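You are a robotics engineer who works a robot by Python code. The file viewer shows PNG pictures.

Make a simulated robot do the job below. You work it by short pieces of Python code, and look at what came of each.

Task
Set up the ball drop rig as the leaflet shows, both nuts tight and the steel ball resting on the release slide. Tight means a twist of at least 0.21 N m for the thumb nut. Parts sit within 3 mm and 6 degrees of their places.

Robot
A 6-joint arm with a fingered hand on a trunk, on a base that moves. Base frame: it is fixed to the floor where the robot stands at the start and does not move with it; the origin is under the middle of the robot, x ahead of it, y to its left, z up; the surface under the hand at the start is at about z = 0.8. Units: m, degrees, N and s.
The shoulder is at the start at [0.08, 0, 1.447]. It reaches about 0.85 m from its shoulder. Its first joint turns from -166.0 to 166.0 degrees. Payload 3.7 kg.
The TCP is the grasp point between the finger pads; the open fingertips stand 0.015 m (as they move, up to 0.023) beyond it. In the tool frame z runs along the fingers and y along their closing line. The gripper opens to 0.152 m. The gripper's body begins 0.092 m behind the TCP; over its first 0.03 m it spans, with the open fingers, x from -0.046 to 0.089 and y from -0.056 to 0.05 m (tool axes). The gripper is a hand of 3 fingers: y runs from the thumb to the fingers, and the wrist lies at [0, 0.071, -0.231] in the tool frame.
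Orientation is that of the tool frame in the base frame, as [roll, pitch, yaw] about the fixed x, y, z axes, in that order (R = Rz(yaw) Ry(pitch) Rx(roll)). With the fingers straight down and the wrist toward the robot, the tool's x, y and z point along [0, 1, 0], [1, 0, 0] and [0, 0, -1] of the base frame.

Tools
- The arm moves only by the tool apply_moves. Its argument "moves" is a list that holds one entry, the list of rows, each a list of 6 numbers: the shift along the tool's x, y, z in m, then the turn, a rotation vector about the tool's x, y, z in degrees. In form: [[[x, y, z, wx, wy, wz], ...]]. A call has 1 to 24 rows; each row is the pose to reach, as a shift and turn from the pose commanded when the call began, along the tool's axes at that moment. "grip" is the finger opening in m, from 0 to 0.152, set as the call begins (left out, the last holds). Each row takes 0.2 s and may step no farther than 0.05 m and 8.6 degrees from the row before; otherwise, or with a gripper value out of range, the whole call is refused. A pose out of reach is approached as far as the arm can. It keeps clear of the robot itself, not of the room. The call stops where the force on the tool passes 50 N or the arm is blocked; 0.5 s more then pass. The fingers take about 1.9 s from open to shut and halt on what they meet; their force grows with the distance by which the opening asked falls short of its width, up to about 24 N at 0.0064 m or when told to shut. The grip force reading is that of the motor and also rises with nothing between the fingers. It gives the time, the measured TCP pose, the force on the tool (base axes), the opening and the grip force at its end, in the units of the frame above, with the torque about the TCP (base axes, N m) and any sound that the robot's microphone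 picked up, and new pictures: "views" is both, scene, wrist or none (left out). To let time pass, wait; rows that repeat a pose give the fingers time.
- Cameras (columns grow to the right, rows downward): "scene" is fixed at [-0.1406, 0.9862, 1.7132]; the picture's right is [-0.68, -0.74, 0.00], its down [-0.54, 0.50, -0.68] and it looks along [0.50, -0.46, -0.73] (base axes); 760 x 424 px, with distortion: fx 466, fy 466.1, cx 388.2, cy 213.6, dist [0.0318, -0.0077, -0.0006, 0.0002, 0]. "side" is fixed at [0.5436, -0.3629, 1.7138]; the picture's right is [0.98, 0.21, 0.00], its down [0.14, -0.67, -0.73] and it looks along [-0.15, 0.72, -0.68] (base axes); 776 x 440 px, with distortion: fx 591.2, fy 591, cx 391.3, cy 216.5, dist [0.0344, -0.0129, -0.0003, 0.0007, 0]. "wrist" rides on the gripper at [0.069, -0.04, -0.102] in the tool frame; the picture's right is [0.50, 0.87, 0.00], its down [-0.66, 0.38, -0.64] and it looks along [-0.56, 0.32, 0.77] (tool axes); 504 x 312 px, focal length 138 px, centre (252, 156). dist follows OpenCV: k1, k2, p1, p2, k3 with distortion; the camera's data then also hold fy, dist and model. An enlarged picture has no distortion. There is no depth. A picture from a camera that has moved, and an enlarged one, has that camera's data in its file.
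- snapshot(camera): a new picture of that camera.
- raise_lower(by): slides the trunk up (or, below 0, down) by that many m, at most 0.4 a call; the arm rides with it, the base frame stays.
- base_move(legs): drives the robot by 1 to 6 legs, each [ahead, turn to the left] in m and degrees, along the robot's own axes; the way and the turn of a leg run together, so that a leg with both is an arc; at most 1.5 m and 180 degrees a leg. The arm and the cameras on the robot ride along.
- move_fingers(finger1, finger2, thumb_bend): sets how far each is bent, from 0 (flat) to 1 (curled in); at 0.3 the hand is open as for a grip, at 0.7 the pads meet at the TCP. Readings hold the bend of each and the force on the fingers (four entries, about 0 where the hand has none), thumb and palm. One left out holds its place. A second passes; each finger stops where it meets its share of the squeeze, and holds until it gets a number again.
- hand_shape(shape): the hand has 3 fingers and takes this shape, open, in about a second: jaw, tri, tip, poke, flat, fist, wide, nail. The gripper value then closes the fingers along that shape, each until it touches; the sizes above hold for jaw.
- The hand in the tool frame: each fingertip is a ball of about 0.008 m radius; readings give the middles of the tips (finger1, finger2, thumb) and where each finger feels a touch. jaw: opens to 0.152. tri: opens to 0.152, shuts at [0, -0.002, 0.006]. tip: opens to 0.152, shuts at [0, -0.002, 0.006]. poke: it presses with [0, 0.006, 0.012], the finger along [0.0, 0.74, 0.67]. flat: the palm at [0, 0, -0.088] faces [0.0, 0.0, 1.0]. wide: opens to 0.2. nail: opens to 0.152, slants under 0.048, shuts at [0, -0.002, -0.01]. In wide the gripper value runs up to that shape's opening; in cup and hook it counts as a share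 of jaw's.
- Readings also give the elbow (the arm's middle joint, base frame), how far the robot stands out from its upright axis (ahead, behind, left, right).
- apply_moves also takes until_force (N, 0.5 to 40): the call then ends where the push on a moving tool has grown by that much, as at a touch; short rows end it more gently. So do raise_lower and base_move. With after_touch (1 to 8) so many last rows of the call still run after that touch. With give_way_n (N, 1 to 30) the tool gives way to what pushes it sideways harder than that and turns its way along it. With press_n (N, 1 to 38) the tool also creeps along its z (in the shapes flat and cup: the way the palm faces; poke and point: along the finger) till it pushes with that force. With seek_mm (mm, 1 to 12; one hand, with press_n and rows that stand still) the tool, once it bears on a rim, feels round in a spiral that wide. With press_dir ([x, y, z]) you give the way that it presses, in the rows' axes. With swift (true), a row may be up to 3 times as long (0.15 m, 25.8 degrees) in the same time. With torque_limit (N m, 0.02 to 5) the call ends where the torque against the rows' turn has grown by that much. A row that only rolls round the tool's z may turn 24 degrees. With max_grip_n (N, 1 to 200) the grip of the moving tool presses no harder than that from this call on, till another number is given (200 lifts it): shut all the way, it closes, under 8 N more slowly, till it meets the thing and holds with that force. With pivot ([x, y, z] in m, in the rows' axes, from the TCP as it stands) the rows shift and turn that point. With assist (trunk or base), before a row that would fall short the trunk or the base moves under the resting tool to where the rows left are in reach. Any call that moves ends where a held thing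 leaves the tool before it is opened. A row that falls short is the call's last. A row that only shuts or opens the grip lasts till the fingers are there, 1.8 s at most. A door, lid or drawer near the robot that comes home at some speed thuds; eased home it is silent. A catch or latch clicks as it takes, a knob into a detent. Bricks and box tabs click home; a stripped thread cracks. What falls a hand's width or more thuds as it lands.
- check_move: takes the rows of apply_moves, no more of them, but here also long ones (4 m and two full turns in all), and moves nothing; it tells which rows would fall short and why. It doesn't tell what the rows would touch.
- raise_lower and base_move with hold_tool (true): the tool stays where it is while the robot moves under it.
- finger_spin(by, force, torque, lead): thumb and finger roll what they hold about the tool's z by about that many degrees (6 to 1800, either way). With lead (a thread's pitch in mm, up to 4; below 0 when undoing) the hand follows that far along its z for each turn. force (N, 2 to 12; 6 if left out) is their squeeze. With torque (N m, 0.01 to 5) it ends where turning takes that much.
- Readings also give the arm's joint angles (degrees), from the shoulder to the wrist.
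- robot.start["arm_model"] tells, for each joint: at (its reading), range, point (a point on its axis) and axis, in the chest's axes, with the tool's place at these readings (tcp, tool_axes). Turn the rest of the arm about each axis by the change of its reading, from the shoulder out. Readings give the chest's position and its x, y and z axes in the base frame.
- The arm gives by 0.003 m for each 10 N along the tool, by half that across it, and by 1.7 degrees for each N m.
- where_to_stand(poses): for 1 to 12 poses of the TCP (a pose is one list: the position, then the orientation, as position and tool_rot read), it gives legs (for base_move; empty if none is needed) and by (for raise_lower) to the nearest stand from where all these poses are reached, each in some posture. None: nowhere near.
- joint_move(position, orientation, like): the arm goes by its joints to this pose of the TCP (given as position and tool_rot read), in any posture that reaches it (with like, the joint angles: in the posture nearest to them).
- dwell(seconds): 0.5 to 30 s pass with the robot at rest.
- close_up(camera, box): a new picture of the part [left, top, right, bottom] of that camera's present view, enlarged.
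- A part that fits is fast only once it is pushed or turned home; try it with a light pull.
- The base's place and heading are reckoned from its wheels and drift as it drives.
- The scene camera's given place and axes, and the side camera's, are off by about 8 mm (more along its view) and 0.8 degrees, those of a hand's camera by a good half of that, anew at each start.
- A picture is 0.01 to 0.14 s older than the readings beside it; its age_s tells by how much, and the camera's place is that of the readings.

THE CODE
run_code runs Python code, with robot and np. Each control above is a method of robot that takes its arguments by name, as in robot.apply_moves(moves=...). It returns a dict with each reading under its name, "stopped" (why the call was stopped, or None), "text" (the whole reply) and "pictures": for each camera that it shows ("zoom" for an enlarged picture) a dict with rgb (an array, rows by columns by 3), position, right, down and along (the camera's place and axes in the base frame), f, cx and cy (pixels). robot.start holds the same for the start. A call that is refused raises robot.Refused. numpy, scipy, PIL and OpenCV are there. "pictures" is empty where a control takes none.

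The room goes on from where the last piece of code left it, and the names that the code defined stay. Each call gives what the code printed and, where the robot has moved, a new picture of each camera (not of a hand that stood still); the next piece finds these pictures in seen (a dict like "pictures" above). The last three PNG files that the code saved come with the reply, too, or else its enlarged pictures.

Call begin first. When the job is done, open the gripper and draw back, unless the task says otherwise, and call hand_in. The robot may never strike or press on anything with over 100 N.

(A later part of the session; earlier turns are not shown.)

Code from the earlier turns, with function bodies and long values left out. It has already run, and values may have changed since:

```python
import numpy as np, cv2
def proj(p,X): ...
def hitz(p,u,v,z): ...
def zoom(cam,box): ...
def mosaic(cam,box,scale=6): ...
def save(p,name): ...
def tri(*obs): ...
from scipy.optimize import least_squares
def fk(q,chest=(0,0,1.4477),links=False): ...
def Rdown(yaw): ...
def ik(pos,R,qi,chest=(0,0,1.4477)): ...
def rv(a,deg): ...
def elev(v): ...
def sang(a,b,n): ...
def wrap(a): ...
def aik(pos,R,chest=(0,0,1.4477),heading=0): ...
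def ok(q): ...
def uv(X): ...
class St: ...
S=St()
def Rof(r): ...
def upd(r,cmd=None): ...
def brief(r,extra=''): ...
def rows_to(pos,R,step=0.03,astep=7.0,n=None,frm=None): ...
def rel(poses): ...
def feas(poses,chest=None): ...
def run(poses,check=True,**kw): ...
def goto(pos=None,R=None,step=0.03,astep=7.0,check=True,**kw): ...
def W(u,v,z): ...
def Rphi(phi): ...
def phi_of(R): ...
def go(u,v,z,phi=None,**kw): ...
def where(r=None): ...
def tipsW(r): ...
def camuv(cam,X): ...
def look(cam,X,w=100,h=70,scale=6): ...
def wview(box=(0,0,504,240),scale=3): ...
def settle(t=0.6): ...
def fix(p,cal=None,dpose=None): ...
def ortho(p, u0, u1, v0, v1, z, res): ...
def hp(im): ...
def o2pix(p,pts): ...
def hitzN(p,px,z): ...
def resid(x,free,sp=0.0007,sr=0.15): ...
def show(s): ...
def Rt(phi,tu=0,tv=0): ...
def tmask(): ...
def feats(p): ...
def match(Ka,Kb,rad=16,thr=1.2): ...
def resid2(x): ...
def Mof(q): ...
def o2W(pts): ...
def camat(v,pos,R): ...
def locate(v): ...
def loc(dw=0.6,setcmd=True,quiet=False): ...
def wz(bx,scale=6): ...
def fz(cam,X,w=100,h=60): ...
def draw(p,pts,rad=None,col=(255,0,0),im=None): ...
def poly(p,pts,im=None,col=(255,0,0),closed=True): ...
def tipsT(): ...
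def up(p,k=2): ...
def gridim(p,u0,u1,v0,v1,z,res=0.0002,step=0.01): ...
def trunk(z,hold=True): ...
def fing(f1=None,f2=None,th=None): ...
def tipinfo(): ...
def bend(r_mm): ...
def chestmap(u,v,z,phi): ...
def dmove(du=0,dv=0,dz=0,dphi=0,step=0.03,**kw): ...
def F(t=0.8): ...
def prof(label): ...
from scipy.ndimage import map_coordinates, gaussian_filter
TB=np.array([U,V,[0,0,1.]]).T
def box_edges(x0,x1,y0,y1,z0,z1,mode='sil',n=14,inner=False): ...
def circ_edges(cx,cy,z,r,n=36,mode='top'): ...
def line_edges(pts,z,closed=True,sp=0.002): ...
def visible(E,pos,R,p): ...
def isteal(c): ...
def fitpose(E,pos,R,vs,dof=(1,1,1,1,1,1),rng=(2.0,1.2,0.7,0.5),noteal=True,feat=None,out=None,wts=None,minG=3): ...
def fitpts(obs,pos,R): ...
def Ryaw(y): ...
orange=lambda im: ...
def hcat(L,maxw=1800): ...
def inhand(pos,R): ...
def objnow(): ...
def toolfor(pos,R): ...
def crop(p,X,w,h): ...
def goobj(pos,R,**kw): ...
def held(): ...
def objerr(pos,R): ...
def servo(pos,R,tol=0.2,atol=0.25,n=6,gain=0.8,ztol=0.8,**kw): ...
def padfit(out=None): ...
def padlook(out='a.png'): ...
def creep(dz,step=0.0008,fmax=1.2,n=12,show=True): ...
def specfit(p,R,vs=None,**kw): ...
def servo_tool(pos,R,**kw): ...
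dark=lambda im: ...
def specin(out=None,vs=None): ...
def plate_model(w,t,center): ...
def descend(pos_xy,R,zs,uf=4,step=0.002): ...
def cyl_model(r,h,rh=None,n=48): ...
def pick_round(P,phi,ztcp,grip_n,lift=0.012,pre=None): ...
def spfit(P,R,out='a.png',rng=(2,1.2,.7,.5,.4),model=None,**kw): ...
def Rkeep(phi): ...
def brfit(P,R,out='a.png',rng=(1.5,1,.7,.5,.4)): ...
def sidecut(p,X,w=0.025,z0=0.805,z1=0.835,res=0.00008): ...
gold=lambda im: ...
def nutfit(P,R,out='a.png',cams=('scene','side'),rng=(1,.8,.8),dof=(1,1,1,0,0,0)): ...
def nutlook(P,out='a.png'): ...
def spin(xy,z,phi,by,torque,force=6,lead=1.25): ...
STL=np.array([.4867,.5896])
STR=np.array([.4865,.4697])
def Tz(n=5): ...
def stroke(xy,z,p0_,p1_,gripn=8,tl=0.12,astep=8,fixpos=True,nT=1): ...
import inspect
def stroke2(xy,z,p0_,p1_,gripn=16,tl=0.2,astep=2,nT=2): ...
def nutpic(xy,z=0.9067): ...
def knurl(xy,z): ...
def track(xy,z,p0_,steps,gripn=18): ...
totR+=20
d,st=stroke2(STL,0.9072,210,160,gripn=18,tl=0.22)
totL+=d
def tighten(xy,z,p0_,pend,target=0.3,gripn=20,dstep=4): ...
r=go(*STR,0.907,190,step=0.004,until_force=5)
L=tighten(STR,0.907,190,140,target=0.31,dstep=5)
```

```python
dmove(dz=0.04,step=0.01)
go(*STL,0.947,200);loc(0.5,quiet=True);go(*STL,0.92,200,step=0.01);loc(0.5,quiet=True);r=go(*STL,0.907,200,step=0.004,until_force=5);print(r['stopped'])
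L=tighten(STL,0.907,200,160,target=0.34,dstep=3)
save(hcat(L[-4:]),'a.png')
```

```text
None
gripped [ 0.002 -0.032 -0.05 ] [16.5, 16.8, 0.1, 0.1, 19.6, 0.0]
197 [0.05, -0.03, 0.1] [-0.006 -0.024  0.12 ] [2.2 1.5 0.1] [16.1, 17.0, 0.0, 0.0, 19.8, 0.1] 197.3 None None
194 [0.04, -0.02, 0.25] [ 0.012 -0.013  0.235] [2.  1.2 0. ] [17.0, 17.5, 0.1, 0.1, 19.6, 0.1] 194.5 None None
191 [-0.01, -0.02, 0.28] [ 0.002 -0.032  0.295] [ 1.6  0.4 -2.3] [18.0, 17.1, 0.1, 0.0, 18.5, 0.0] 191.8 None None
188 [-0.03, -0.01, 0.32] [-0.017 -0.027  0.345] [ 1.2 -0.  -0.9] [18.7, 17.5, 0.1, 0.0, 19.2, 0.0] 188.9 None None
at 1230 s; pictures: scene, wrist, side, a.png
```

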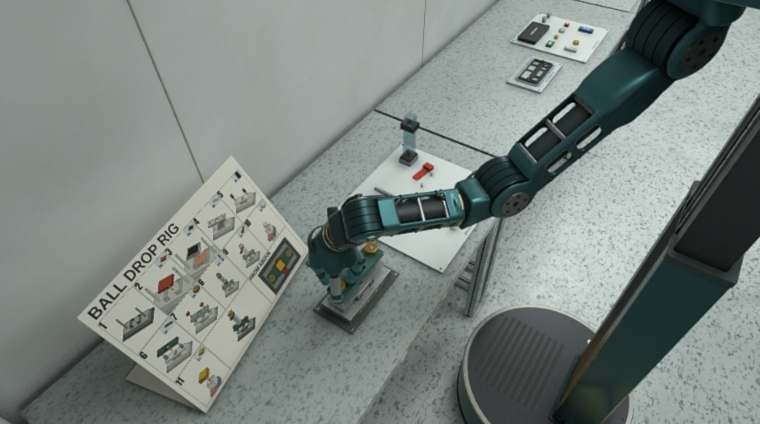

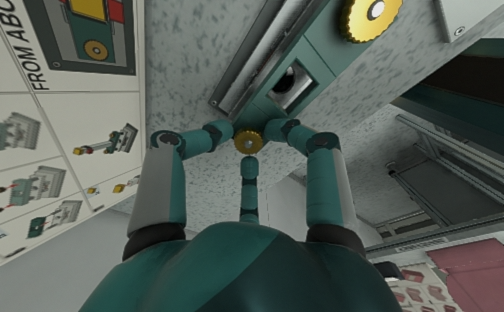

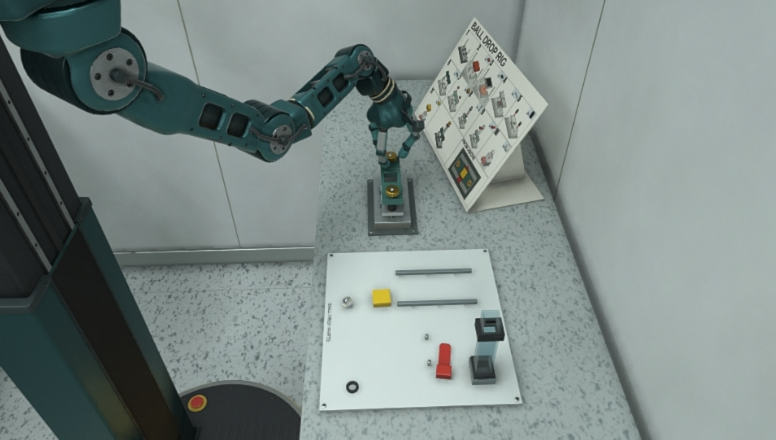

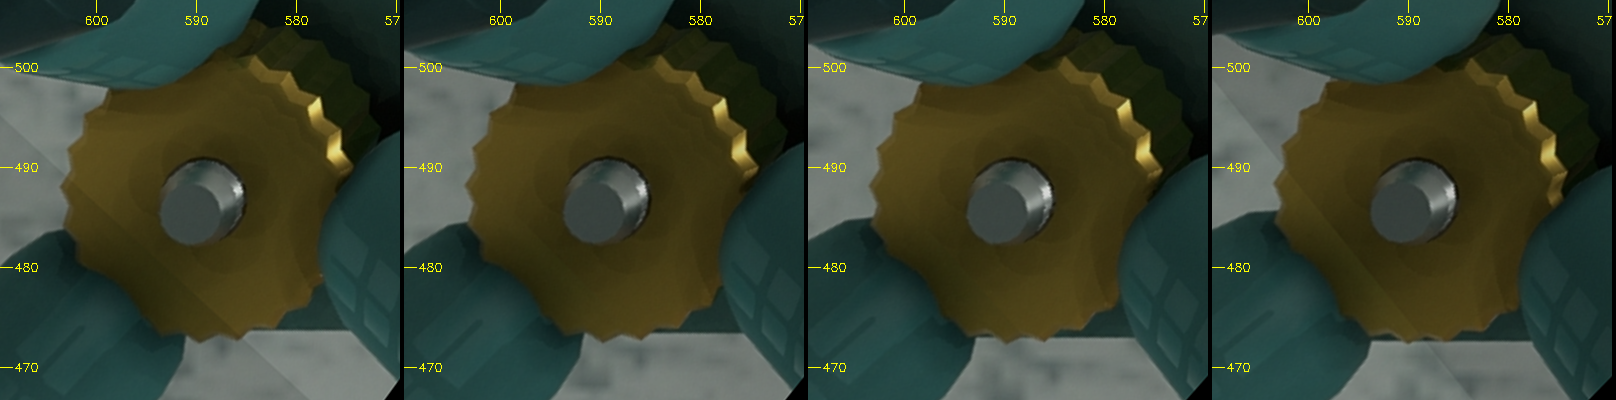

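```python
dmove(dz=0.04,step=0.01)
go(0.47,0.42,1.02,150);loc()
a=mosaic('scene',[130,200,320,410],5)
save(a['rgb'],'a.png')
b=mosaic('side',[415,30,545,215],6)
save(b['rgb'],'b.png')
```

```text
TRUE uvz [0.4697 0.4211 1.0193] phi 149.95 tilt [-0.18 -0.23] | cmd [0.47 0.42 1.02] n 4407 err 0.10
at 1233 s; pictures: scene, wrist, side, a.png, b.png
```

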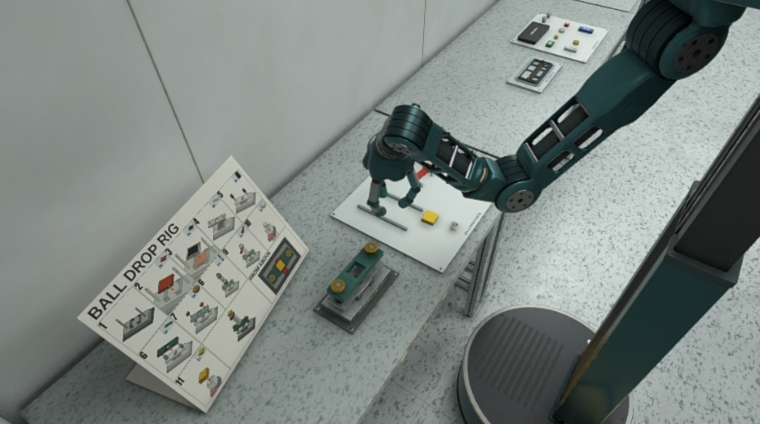

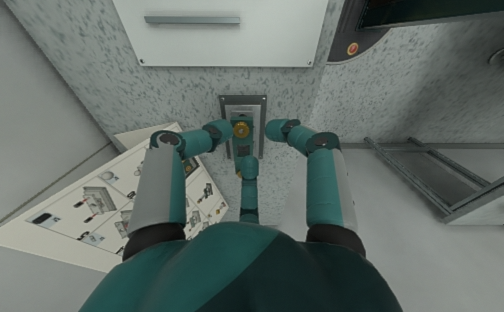

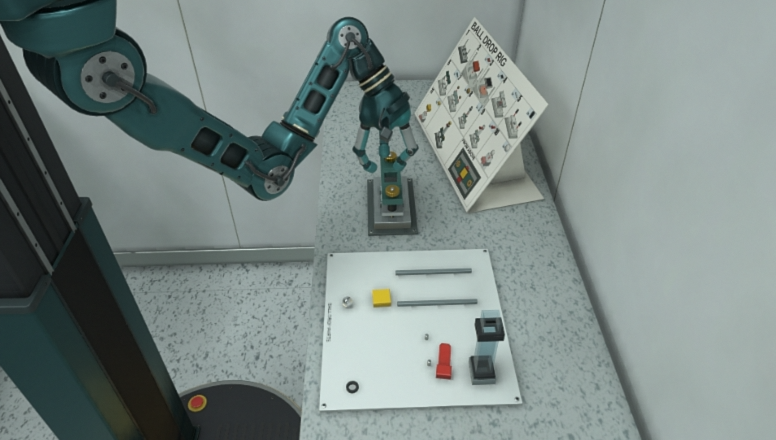

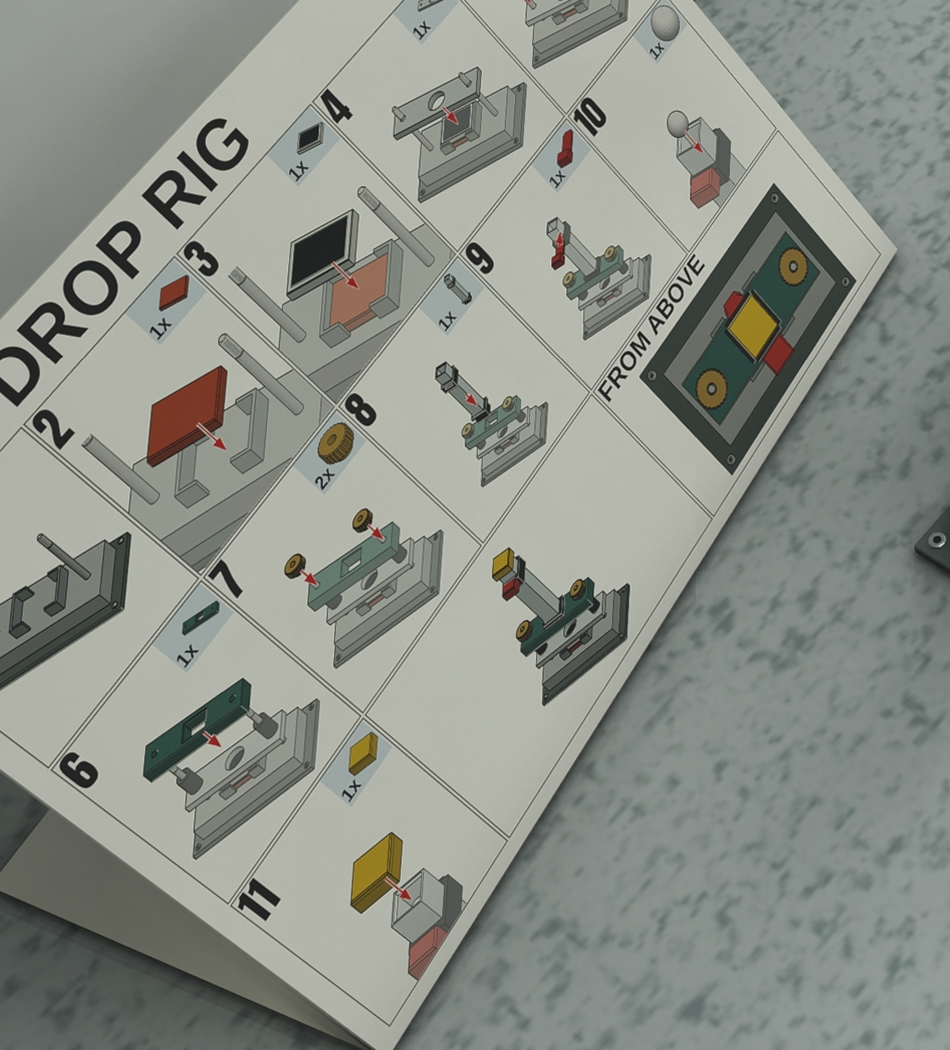

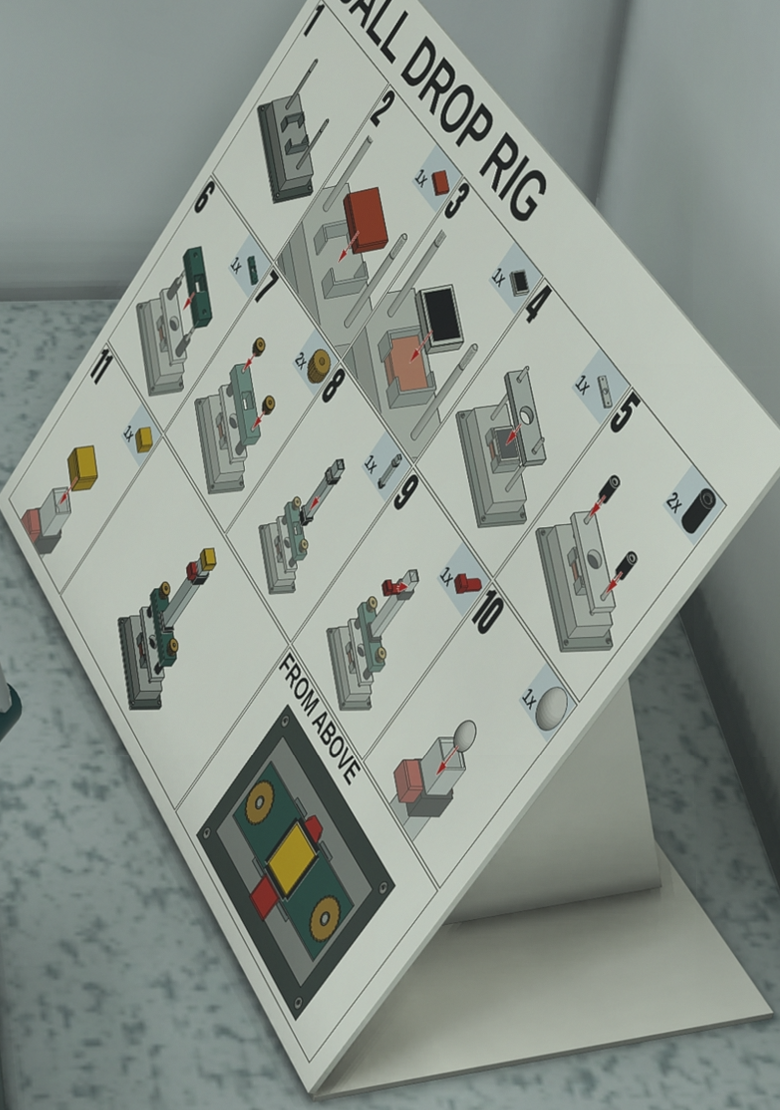

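```python
trunk(1.39)
a=fz('side',W(.625,.078,.89),90,130);b=fz('scene',W(.625,.078,.89),70,90)
go(0.56,0.25,1.03,150);go(0.625,0.078,1.02,150);loc()
c=wz((200,80,300,170),6)
save(hcat([a['rgb'],b['rgb'],c['rgb']]),'a.png')
tubeA,tubeB,tubeC=a,b,c
```

```text
t 1234.5 uvz [0.4698 0.4221 1.0188] phi 150.00 tilt [-0.11 -0.4 ] F [ 0.9 -0.1 -1.1] T [-0.03, -0.01, 0.02] op 0.0374 gf 0.1 stop None
chest [-0.0143, 0.1755, 1.3891]
TRUE uvz [0.6244 0.0758 1.0196] phi 149.96 tilt [0.25 0.09] | cmd [0.625 0.078 1.02 ] n 2695 err 0.10
at 1239 s; pictures: scene, wrist, side, a.png
```

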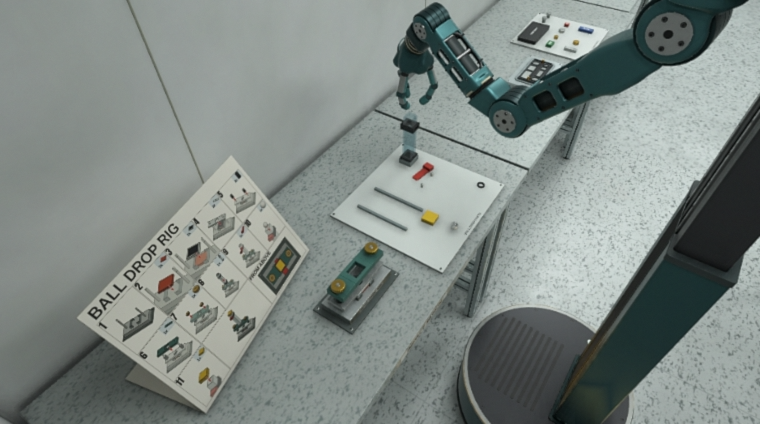

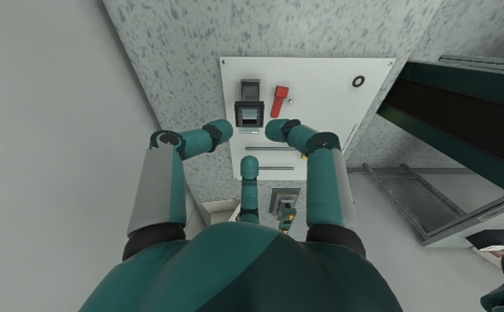

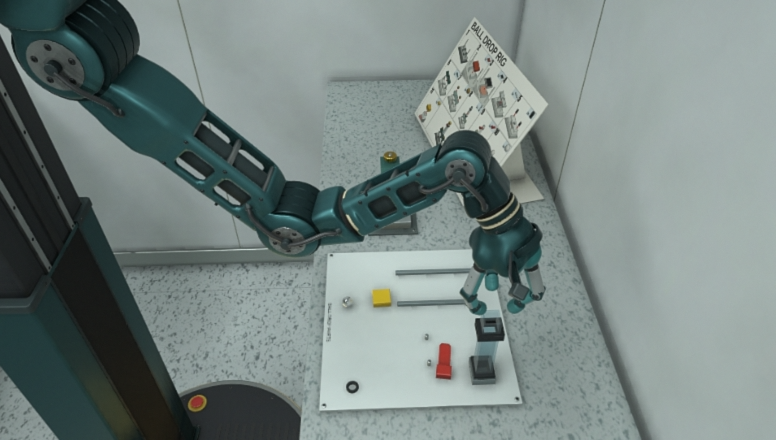

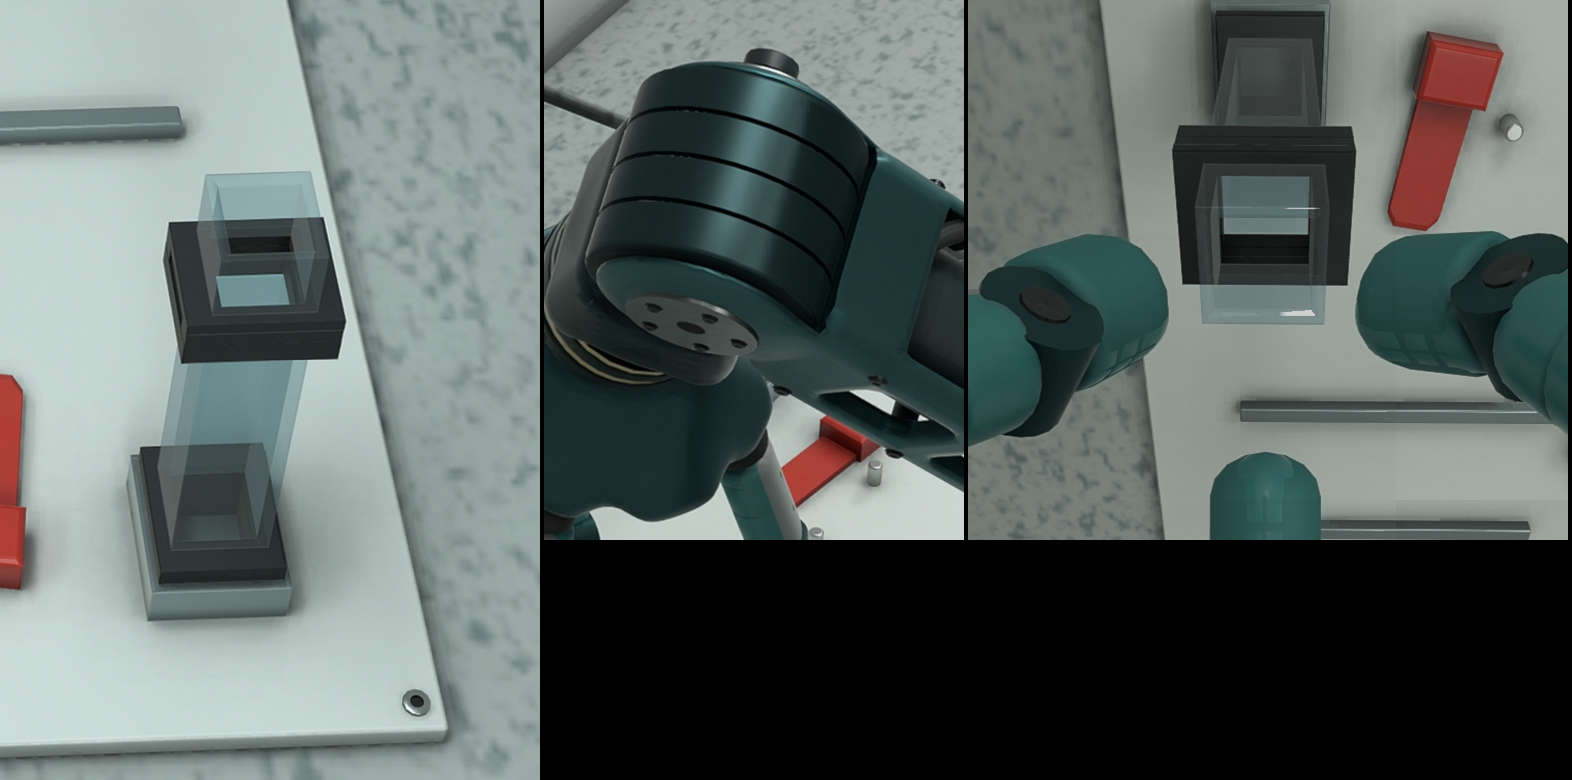

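```python
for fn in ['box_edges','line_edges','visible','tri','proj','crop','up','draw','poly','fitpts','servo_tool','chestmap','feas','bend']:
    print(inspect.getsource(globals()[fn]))
tubeB=fz('scene',W(.625,.078,.89),60,80)
tubeC=wz((215,70,285,145),6)
go(0.625,0.078,1.01,95);loc()
tubeD=wz((205,70,295,150),6)
save(hcat([up(tubeB['rgb'],1.5),up(tubeC['rgb'],1.5),up(tubeD['rgb'],1.0)]),'a.png')
```

```text
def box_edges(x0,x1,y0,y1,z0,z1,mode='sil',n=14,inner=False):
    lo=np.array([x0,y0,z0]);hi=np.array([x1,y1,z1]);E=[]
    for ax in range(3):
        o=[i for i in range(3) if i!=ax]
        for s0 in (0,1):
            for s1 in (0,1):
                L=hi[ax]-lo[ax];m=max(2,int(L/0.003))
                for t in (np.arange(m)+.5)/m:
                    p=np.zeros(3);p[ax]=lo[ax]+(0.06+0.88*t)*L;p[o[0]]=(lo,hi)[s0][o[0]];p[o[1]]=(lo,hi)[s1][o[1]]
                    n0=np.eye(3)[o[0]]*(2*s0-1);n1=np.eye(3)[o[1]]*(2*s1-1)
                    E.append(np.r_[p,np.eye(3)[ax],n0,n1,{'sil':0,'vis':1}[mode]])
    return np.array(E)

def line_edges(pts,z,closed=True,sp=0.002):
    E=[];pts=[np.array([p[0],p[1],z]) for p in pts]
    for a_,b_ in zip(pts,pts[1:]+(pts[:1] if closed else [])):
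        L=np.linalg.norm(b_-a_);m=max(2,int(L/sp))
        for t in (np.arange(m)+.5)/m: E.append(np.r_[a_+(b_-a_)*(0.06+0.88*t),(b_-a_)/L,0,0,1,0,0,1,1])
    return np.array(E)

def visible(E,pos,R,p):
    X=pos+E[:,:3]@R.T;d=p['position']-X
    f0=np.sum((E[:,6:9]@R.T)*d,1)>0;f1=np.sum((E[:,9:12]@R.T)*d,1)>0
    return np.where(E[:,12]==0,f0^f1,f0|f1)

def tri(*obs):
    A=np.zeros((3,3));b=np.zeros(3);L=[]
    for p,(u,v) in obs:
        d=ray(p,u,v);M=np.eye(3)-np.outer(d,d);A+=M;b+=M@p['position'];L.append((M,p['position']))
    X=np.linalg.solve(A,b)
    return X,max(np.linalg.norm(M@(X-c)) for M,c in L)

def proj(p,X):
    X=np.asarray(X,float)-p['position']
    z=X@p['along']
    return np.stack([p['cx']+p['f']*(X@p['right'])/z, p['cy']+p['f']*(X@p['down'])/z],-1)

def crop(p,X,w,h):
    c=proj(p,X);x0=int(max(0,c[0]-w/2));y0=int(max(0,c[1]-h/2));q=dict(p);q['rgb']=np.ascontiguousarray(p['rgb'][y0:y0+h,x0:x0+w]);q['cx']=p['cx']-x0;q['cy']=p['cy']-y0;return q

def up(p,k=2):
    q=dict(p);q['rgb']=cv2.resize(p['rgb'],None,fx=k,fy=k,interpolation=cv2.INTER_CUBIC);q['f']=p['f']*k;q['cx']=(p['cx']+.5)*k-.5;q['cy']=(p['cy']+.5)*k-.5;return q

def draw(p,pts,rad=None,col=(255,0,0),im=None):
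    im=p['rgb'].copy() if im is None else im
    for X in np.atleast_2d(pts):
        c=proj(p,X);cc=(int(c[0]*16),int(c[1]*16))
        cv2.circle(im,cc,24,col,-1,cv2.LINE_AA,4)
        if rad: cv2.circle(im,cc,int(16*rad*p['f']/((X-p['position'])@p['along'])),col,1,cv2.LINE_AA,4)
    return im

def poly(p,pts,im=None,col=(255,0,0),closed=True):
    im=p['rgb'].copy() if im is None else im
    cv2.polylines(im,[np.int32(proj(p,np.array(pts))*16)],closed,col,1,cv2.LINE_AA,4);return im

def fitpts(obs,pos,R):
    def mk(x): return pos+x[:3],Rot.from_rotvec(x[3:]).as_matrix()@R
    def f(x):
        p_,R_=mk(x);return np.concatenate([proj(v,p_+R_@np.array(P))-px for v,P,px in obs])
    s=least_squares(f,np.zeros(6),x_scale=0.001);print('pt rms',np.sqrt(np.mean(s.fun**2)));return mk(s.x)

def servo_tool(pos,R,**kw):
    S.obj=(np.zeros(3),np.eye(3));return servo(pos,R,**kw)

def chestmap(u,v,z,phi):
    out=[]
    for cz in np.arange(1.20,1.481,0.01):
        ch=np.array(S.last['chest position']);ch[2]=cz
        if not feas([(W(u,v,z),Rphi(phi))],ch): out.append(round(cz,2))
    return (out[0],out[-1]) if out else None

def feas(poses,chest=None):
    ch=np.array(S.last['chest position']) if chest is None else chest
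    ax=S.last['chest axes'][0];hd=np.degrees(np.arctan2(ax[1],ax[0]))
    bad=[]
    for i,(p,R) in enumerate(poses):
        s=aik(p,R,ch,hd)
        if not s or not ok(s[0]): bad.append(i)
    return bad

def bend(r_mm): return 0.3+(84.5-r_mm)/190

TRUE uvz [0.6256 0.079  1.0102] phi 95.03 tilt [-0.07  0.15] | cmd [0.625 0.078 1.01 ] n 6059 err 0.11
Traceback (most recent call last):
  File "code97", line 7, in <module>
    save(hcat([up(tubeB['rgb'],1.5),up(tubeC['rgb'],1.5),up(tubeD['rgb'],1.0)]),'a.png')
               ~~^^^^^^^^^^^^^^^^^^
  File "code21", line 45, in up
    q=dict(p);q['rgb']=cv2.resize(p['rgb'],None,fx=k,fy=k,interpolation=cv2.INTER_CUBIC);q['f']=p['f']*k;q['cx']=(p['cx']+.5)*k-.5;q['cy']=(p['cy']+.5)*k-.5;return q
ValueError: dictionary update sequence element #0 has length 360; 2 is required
at 1242 s; pictures: scene, wrist, side, 5161_zoom.png, 5162_zoom.png, 5163_zoom.png
```

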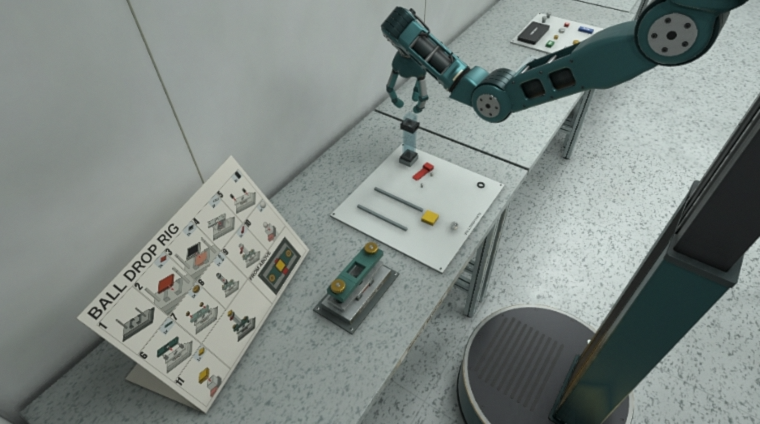

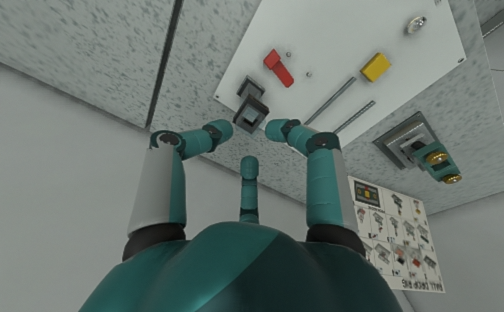

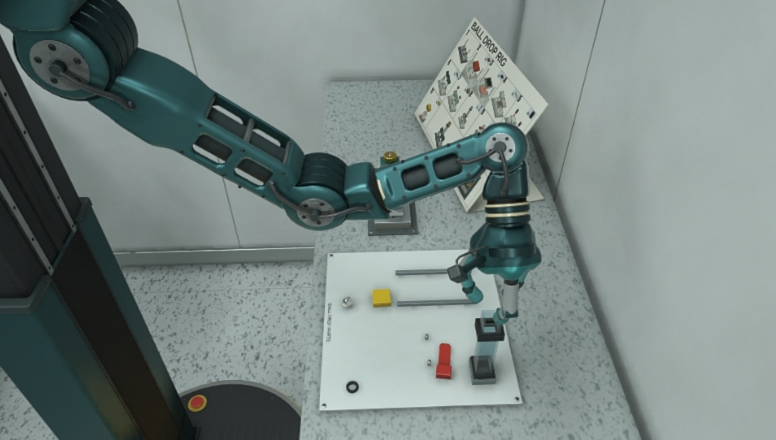

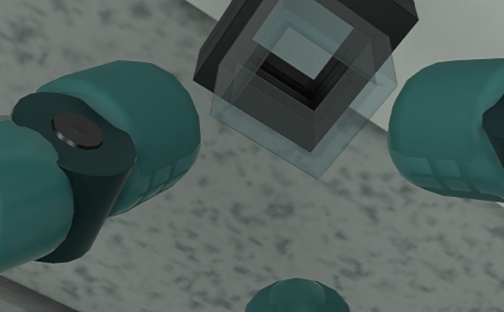

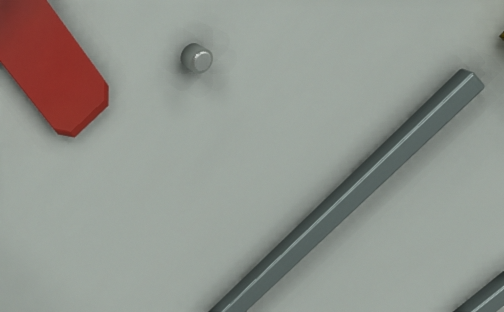

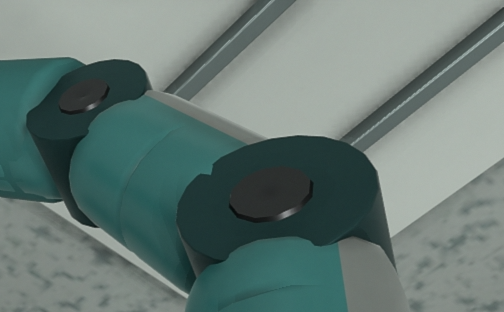

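```python
def gam(im,g=0.6): return (255*(im/255.)**g).astype(np.uint8)
Bu=up(crop(tubeB,W(.625,.078,.89),200,380),2);Cu=up(crop(tubeC,W(.625,.078,.92),260,400),2);Du=up(crop(tubeD,W(.625,.078,.92),340,400),2)
save(hcat([gam(Bu['rgb']),gam(Cu['rgb']),gam(Du['rgb'])]),'a.png');print([x['rgb'].shape for x in (Bu,Cu,Du)])
Au=up(crop(tubeA,W(.625,.078,.89),280,520),2);save(gam(Au['rgb']),'b.png')
```

```text
[(760, 400, 3), (800, 520, 3), (800, 680, 3)]
at 1242 s; pictures: a.png, b.png
```

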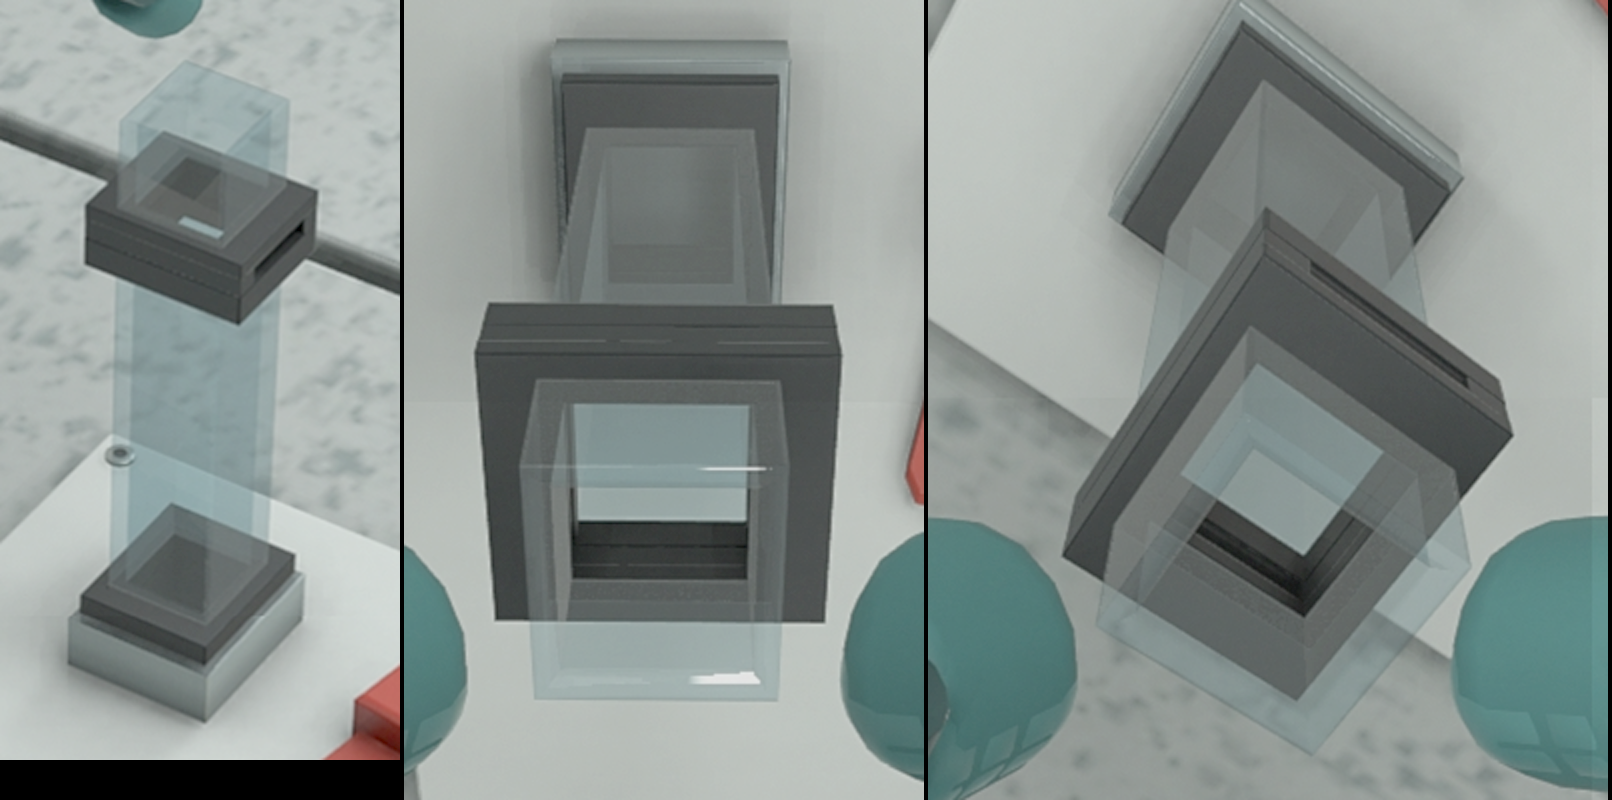

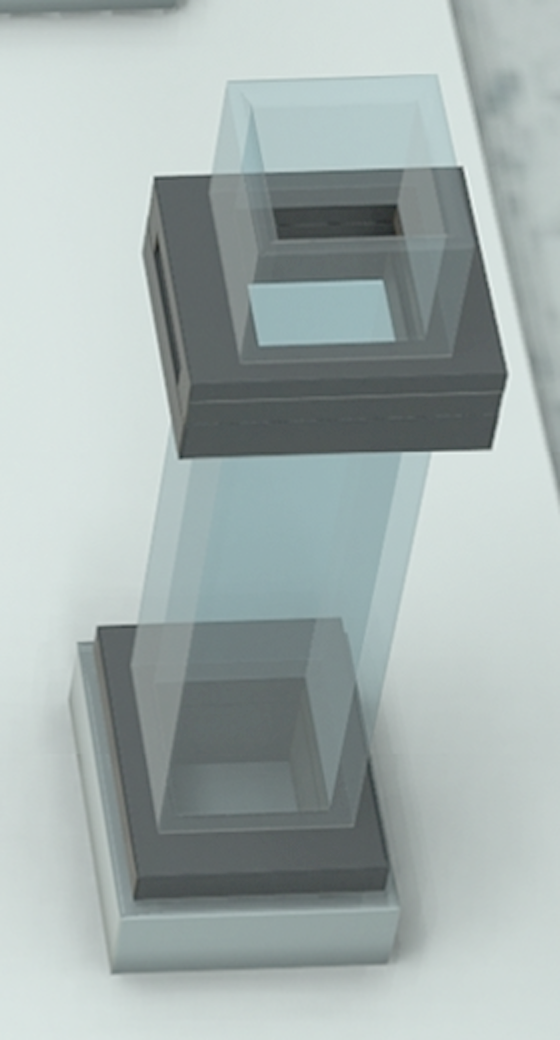

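```python
obs=[]
def ad(v,off,name,sx,sy,px): obs.append((v,name,sx,sy,np.array(px,float)-[off,0]))
for n,sx,sy,px in [('ct',1,-1,(476,352)),('ct',-1,-1,(841,355)),('ct',1,1,(496,620)),('ct',-1,1,(826,623)),('cb',1,-1,(490,304)),('cb',-1,-1,(833,306)),('tc',1,-1,(536,380)),('tc',-1,-1,(779,381)),('ti',1,-1,(573,404)),('ti',-1,-1,(750,405)),('ti',1,1,(573,579)),('ti',-1,1,(748,580)),('tt',1,-1,(522,465)),('tt',-1,-1,(789,467)),('tt',1,1,(534,699)),('tt',-1,1,(778,700)),('ft',1,-1,(562,84)),('ft',-1,-1,(779,84)),('tf',1,-1,(587,129)),('tf',-1,-1,(754,130))]: ad(Cu,404,n,sx,sy,px)
for n,sx,sy,px in [('ct',-1,-1,(1265,250)),('ct',-1,1,(1512,434)),('ct',1,-1,(1063,555)),('ct',1,1,(1297,700)),('cb',-1,-1,(1268,208)),('cb',-1,1,(1499,380)),('cb',1,-1,(1075,498)),('tt',1,1,(1313,753)),('tt',1,-1,(1096,624)),('tt',-1,1,(1470,566)),('tc',-1,-1,(1251,326))]: ad(Du,928,n,sx,sy,px)
for n,sx,sy,px in [('ct',-1,1,(155,177)),('ct',1,1,(462,167)),('ct',1,-1,(507,375)),('ct',-1,-1,(190,385)),('cb',-1,-1,(180,458)),('cb',1,-1,(492,448)),('tt',-1,1,(228,80)),('tt',1,1,(437,75)),('ft',-1,1,(97,627)),('ft',1,1,(342,618)),('ft',1,-1,(388,866)),('ft',-1,-1,(135,877)),('fb',-1,-1,(134,898)),('fb',1,-1,(385,889))]: ad(Au,0,n,sx,sy,px)
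for n,sx,sy,px in [('ct',1,-1,(164,132)),('ct',-1,-1,(317,191)),('ct',-1,1,(241,267)),('ct',1,1,(86,205)),('cb',-1,1,(238,323)),('cb',1,1,(86,264)),('tt',1,-1,(187,61)),('tt',-1,-1,(290,100)),('tt',1,1,(120,122)),('ft',1,-1,(172,504)),('ft',-1,-1,(294,552)),('ft',-1,1,(204,641)),('ft',1,1,(82,595)),('fb',-1,1,(204,659)),('fb',1,1,(82,613)),('st',-1,1,(256,265)),('st',-1,-1,(303,222)),('sb',-1,-1,(303,238)),('sb',-1,1,(255,283))]: ad(Bu,0,n,sx,sy,px)
names='u v yaw ca cb ctz cbz t ti ttz fa fb ftz fbz sw stz sbz ax ay bx by'.split()
x0=np.array([625,78,0,21,18,944.5,930,14,10,970,17,21,832,828,11,940,936,0,0,0,0.])
def P_(x,n,sx,sy):
    d=dict(zip(names,x))
    a,b,z={'ct':(d['ca'],d['cb'],d['ctz']),'cb':(d['ca'],d['cb'],d['cbz']),'tc':(d['t'],d['t'],d['ctz']),'ti':(d['ti'],d['ti'],d['ctz']),'tt':(d['t'],d['t'],d['ttz']),'ft':(d['fa'],d['fb'],d['ftz']),'fb':(d['fa'],d['fb'],d['fbz']),'tf':(d['t'],d['t'],d['ftz']),'st':(d['ca'],d['sw'],d['stz']),'sb':(d['ca'],d['sw'],d['sbz'])}[n]
    return W(d['u']/1e3,d['v']/1e3,z/1e3)+Ryaw(d['yaw'])@np.array([sx*a,sy*b,0])/1e3
def f(x):
    return np.concatenate([proj(v,P_(x,n,sx,sy))-px+(x[17:19] if v is Au else x[19:21] if v is Bu else 0) for v,n,sx,sy,px in obs]+[x[17:]*0.3])
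s=least_squares(f,x0,loss='soft_l1');print(dict(zip(names,s.x.round(2))),np.sqrt(np.mean(s.fun**2)),np.abs(s.fun).max())
TUBE=dict(zip(names,s.x))
print(Ryaw(0),TB)
```

```text
{'u': np.float64(625.32), 'v': np.float64(80.19), 'yaw': np.float64(-0.09), 'ca': np.float64(20.83), 'cb': np.float64(16.94), 'ctz': np.float64(943.91), 'cbz': np.float64(927.76), 't': np.float64(13.91), 'ti': np.float64(10.98), 'ttz': np.float64(967.97), 'fa': np.float64(17.8), 'fb': np.float64(20.73), 'ftz': np.float64(832.48), 'fbz': np.float64(826.9), 'sw': np.float64(10.16), 'stz': np.float64(939.78), 'sbz': np.float64(934.99), 'ax': np.float64(2.9), 'ay': np.float64(2.86), 'bx': np.float64(0.19), 'by': np.float64(-0.59)} 1.5450447023687803 9.057572777156025
[[ 0.969 -0.247  0.   ]
 [ 0.247  0.969  0.   ]
 [ 0.     0.     1.   ]] [[ 0.969 -0.247  0.   ]
 [ 0.247  0.969  0.   ]
 [ 0.     0.     1.   ]]
at 1242 s; pictures: none, as the robot has not moved
```

```python
TC=np.array([.6253,.0802])
print(chestmap(.625,.083,.96,150),chestmap(.625,.083,1.06,150),chestmap(.486,.533,1.06,150),chestmap(.486,.533,1.02,150))
print('slide rig',[(p,chestmap(.40,.53,1.01,p),chestmap(.45,.53,1.01,p)) for p in (115,120,125,130,180)])
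go(.6253,.0837,1.0,150,max_grip_n=14)
fing(bend(30),bend(23),bend(30))
loc();go(.6253,.0837,.978,150,step=0.01)
servo_tool(W(.6253,.0837,.978),Rphi(150),tol=0.5,atol=0.3,n=4)
r=go(.6253,.0837,.9635,150,step=0.003,until_force=3);print(r['stopped'])
servo_tool(W(.6253,.0837,.9635),Rphi(150),tol=0.4,atol=0.3,n=4)
print(uv(tipsT())*1000)
w=wz((205,95,295,185),6);a=fz('side',W(.625,.08,.95),60,70);b=fz('scene',W(.625,.08,.95),50,60)
save(hcat([w['rgb'],a['rgb'],b['rgb']]),'a.png')
```

```text
(np.float64(1.2), np.float64(1.48)) (np.float64(1.22), np.float64(1.48)) (np.float64(1.34), np.float64(1.48)) (np.float64(1.3), np.float64(1.48))
slide rig [(115, None, (np.float64(1.46), np.float64(1.48))), (120, None, (np.float64(1.45), np.float64(1.48))), (125, (np.float64(1.48), np.float64(1.48)), (np.float64(1.43), np.float64(1.48))), (130, (np.float64(1.47), np.float64(1.48)), (np.float64(1.42), np.float64(1.48))), (180, (np.float64(1.3), np.float64(1.48)), (np.float64(1.25), np.float64(1.48)))]
  tips [[27.1, 14.2, 5.6], [-21.6, 12.0, 5.7], [0.3, -31.1, 6.0]] bend [0.58, 0.62, 0.58] ff [0.1, 0.0, 0.0, 0.0, 0.0, 0.0] gf 0.0 op 0.0385 []
TRUE uvz [0.6255 0.0851 0.9993] phi 150.13 tilt [0.13 0.28] | cmd [0.6253 0.0837 1.    ] n 2661 err 0.09
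   err mm [-0.72 -0.4  -0.88] deg [0.   0.27 0.14] F [0.2 0.2 0.2]
   err mm [ 0.17 -0.    0.11] deg [-0.41 -0.    0.14] F [-0.  -0.  -0.2]
   err mm [ 0.76 -0.56  1.1 ] deg [ 0.28 -0.14 -0.36] F [ 0.3 -0.1  0.2]
   err mm [ 0.25  0.28 -0.1 ] deg [0.01 0.28 0.15] F [ 0.1  0.1 -0.1]
None
   err mm [ 0.06 -0.02  0.41] deg [-0.13 -0.33  0.17] F [-0.   0.5 -0.1]
   err mm [-0.15  0.28  0.29] deg [ 0.29 -0.07 -0.33] F [-0.  -0.1  0.1]
   err mm [-0.11  0.03 -0.87] deg [-0.41  0.1   0.18] F [ 0.1  0.2 -0.4]
   err mm [-0.04  0.15 -0.15] deg [ 0.08  0.02 -0.17] F [ 0.2 -0.2  0.4]
[[599.3665 625.7402 651.9987]
 [ 67.5604 108.56    67.9685]
 [615.0088 226.9056 957.3171]]
at 1255 s; pictures: scene, wrist, side, a.png
```

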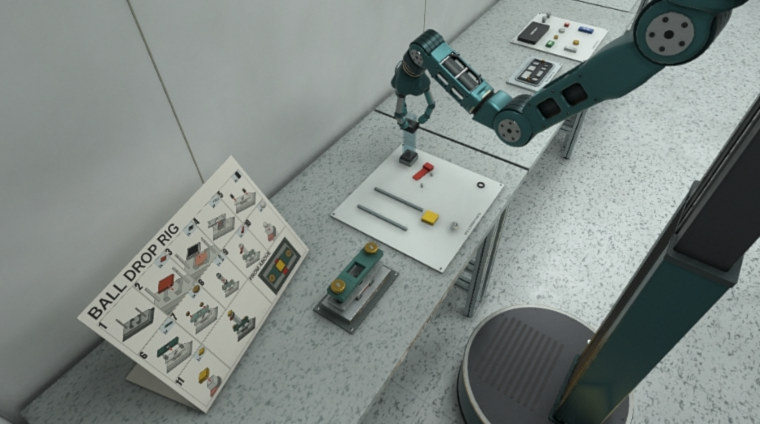

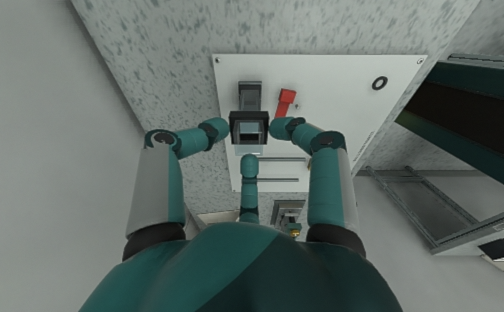

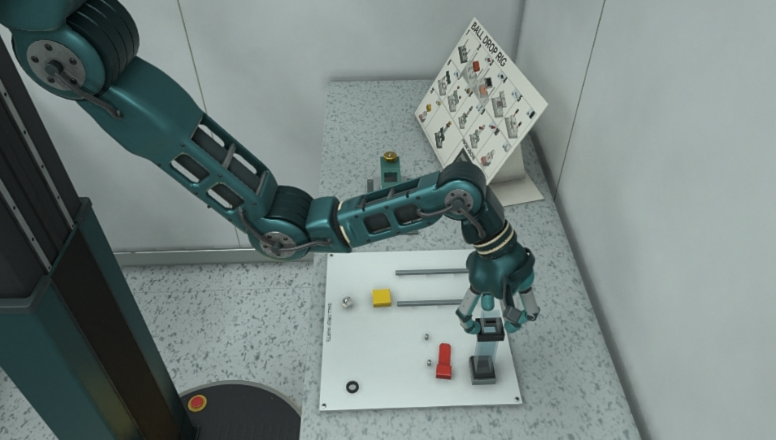

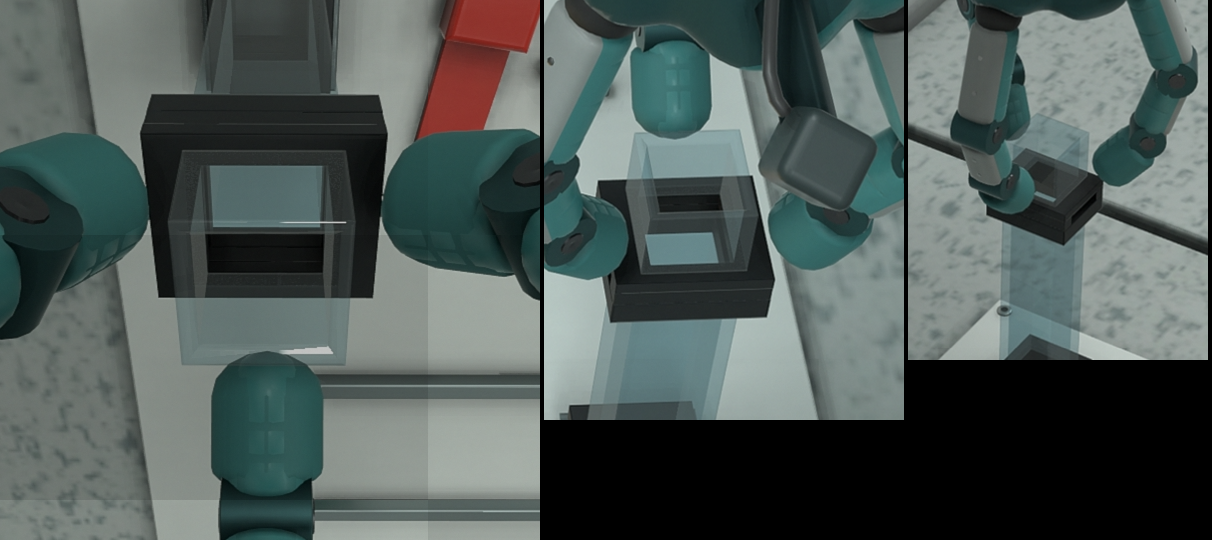

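```python
def tipsuv(): return np.array([uv(p) for p in tipsT()])*1000
print(tipsuv().round(1))
fing(bend(25.5),bend(18),bend(25.8));print(tipsuv().round(1),F(0.5).round(1))
fing(bend(24),bend(16.5),bend(24.3));print(tipsuv().round(1),F(0.5).round(1))
save(wz((205,95,295,185),6)['rgb'],'a.png')
```

```text
[[599.4  67.6 957.7]
 [625.7 108.6 957.7]
 [652.   68.  957.3]]
  tips [[21.7, 13.5, 5.3], [-15.3, 9.3, 6.2], [-0.9, -27.6, 5.3]] bend [0.61, 0.65, 0.6] ff [0.0, 0.0, 0.0, 0.0, 0.1, 0.1] gf 0.0 op 0.0307 []
[[602.7  71.9 958. ]
 [624.9 101.8 957.2]
 [649.6  70.8 958. ]] [0.2 0.2 0.3]
  tips [[21.7, 13.5, 5.3], [-15.3, 9.3, 6.2], [0.2, -25.8, 5.8]] bend [0.61, 0.65, 0.61] ff [0.2, 0.1, 0.0, 0.0, 0.2, 0.0] gf 0.3 op 0.029 []
[[602.7  71.9 958. ]
 [624.9 101.8 957.2]
 [647.5  70.7 957.5]] [ 0.1 -0.2  0.4]
at 1258 s; pictures: scene, wrist, side, a.png
```

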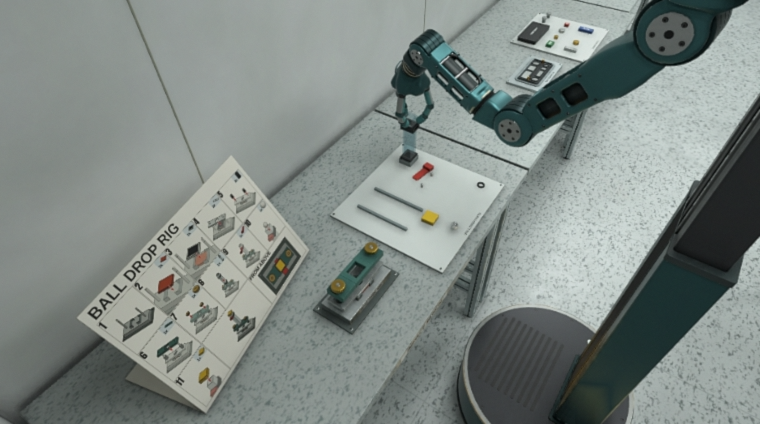

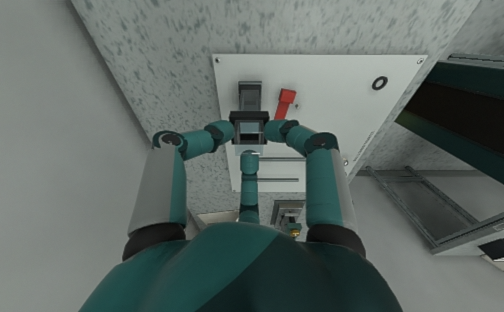

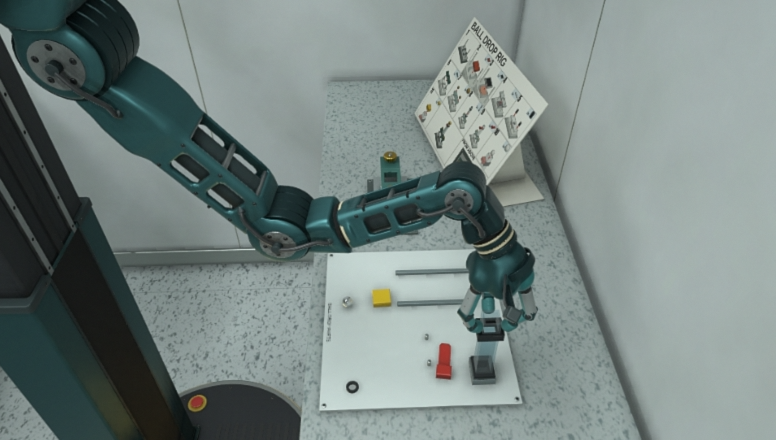

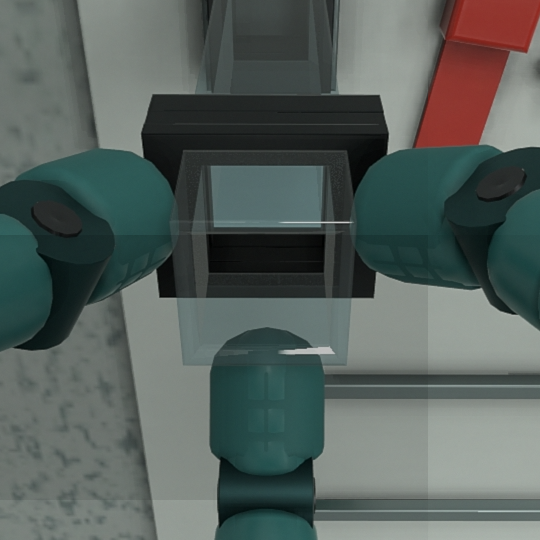

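```python
fing(bend(22),bend(15.3),bend(22));print(tipsuv().round(1),F(0.5).round(1),S.last['finger forces'])
Et=np.vstack([box_edges(-.02083,.02083,-.01694,.01694,-.01615,0,'sil'),box_edges(-.0178,.0178,-.02073,.02073,-.117,-.1114,'sil')])
# tube frame: origin = centre of the collar's top face
loc(0.5)
vs=[wz((215,65,285,150),6),fz('side',W(.625,.08,.89),60,100),fz('scene',W(.625,.08,.89),45,70)]
Ec=box_edges(-.02083,.02083,-.01694,.01694,-.01615,0,'sil')
tp,tR=fitpose(Ec,W(.62532,.08019,.94391),Ryaw(-.09),vs,out='a.png',rng=(1.2,.7,.5),wts=[1,.4,.4])
```

```text
tips [[20.8, 12.3, 5.9], [-13.4, 8.0, 6.8], [0.2, -24.5, 5.8]] bend [0.62, 0.66, 0.62] ff [3.0, 3.4, 0.0, 0.0, 3.0, 0.0] gf 4.6 op 0.026 [('touch', [[0.0171, 0.0057, 0.0051], [-0.0074, 0.0048, 0.0068], [0.0026, -0.0179, 0.0062]])]
[[604.2  72.1 957.4]
 [625.1  99.5 956.6]
 [646.3  71.4 957.5]] [ 0.2  0.1 -0.2] [3.0, 3.3, 0.1, 0.0, 2.8, 0.1]
TRUE uvz [0.6253 0.0839 0.9633] phi 149.83 tilt [-0.02  0.13] | cmd [0.6253 0.0838 0.9633] n 2371 err 0.10
FIT uvz [624.92  79.69 944.01] rx,ry,yaw [-0.3  -0.88 -0.25] n [39, 37, 40] med err mm 0.082
at 1260 s; pictures: scene, wrist, side, a.png
```

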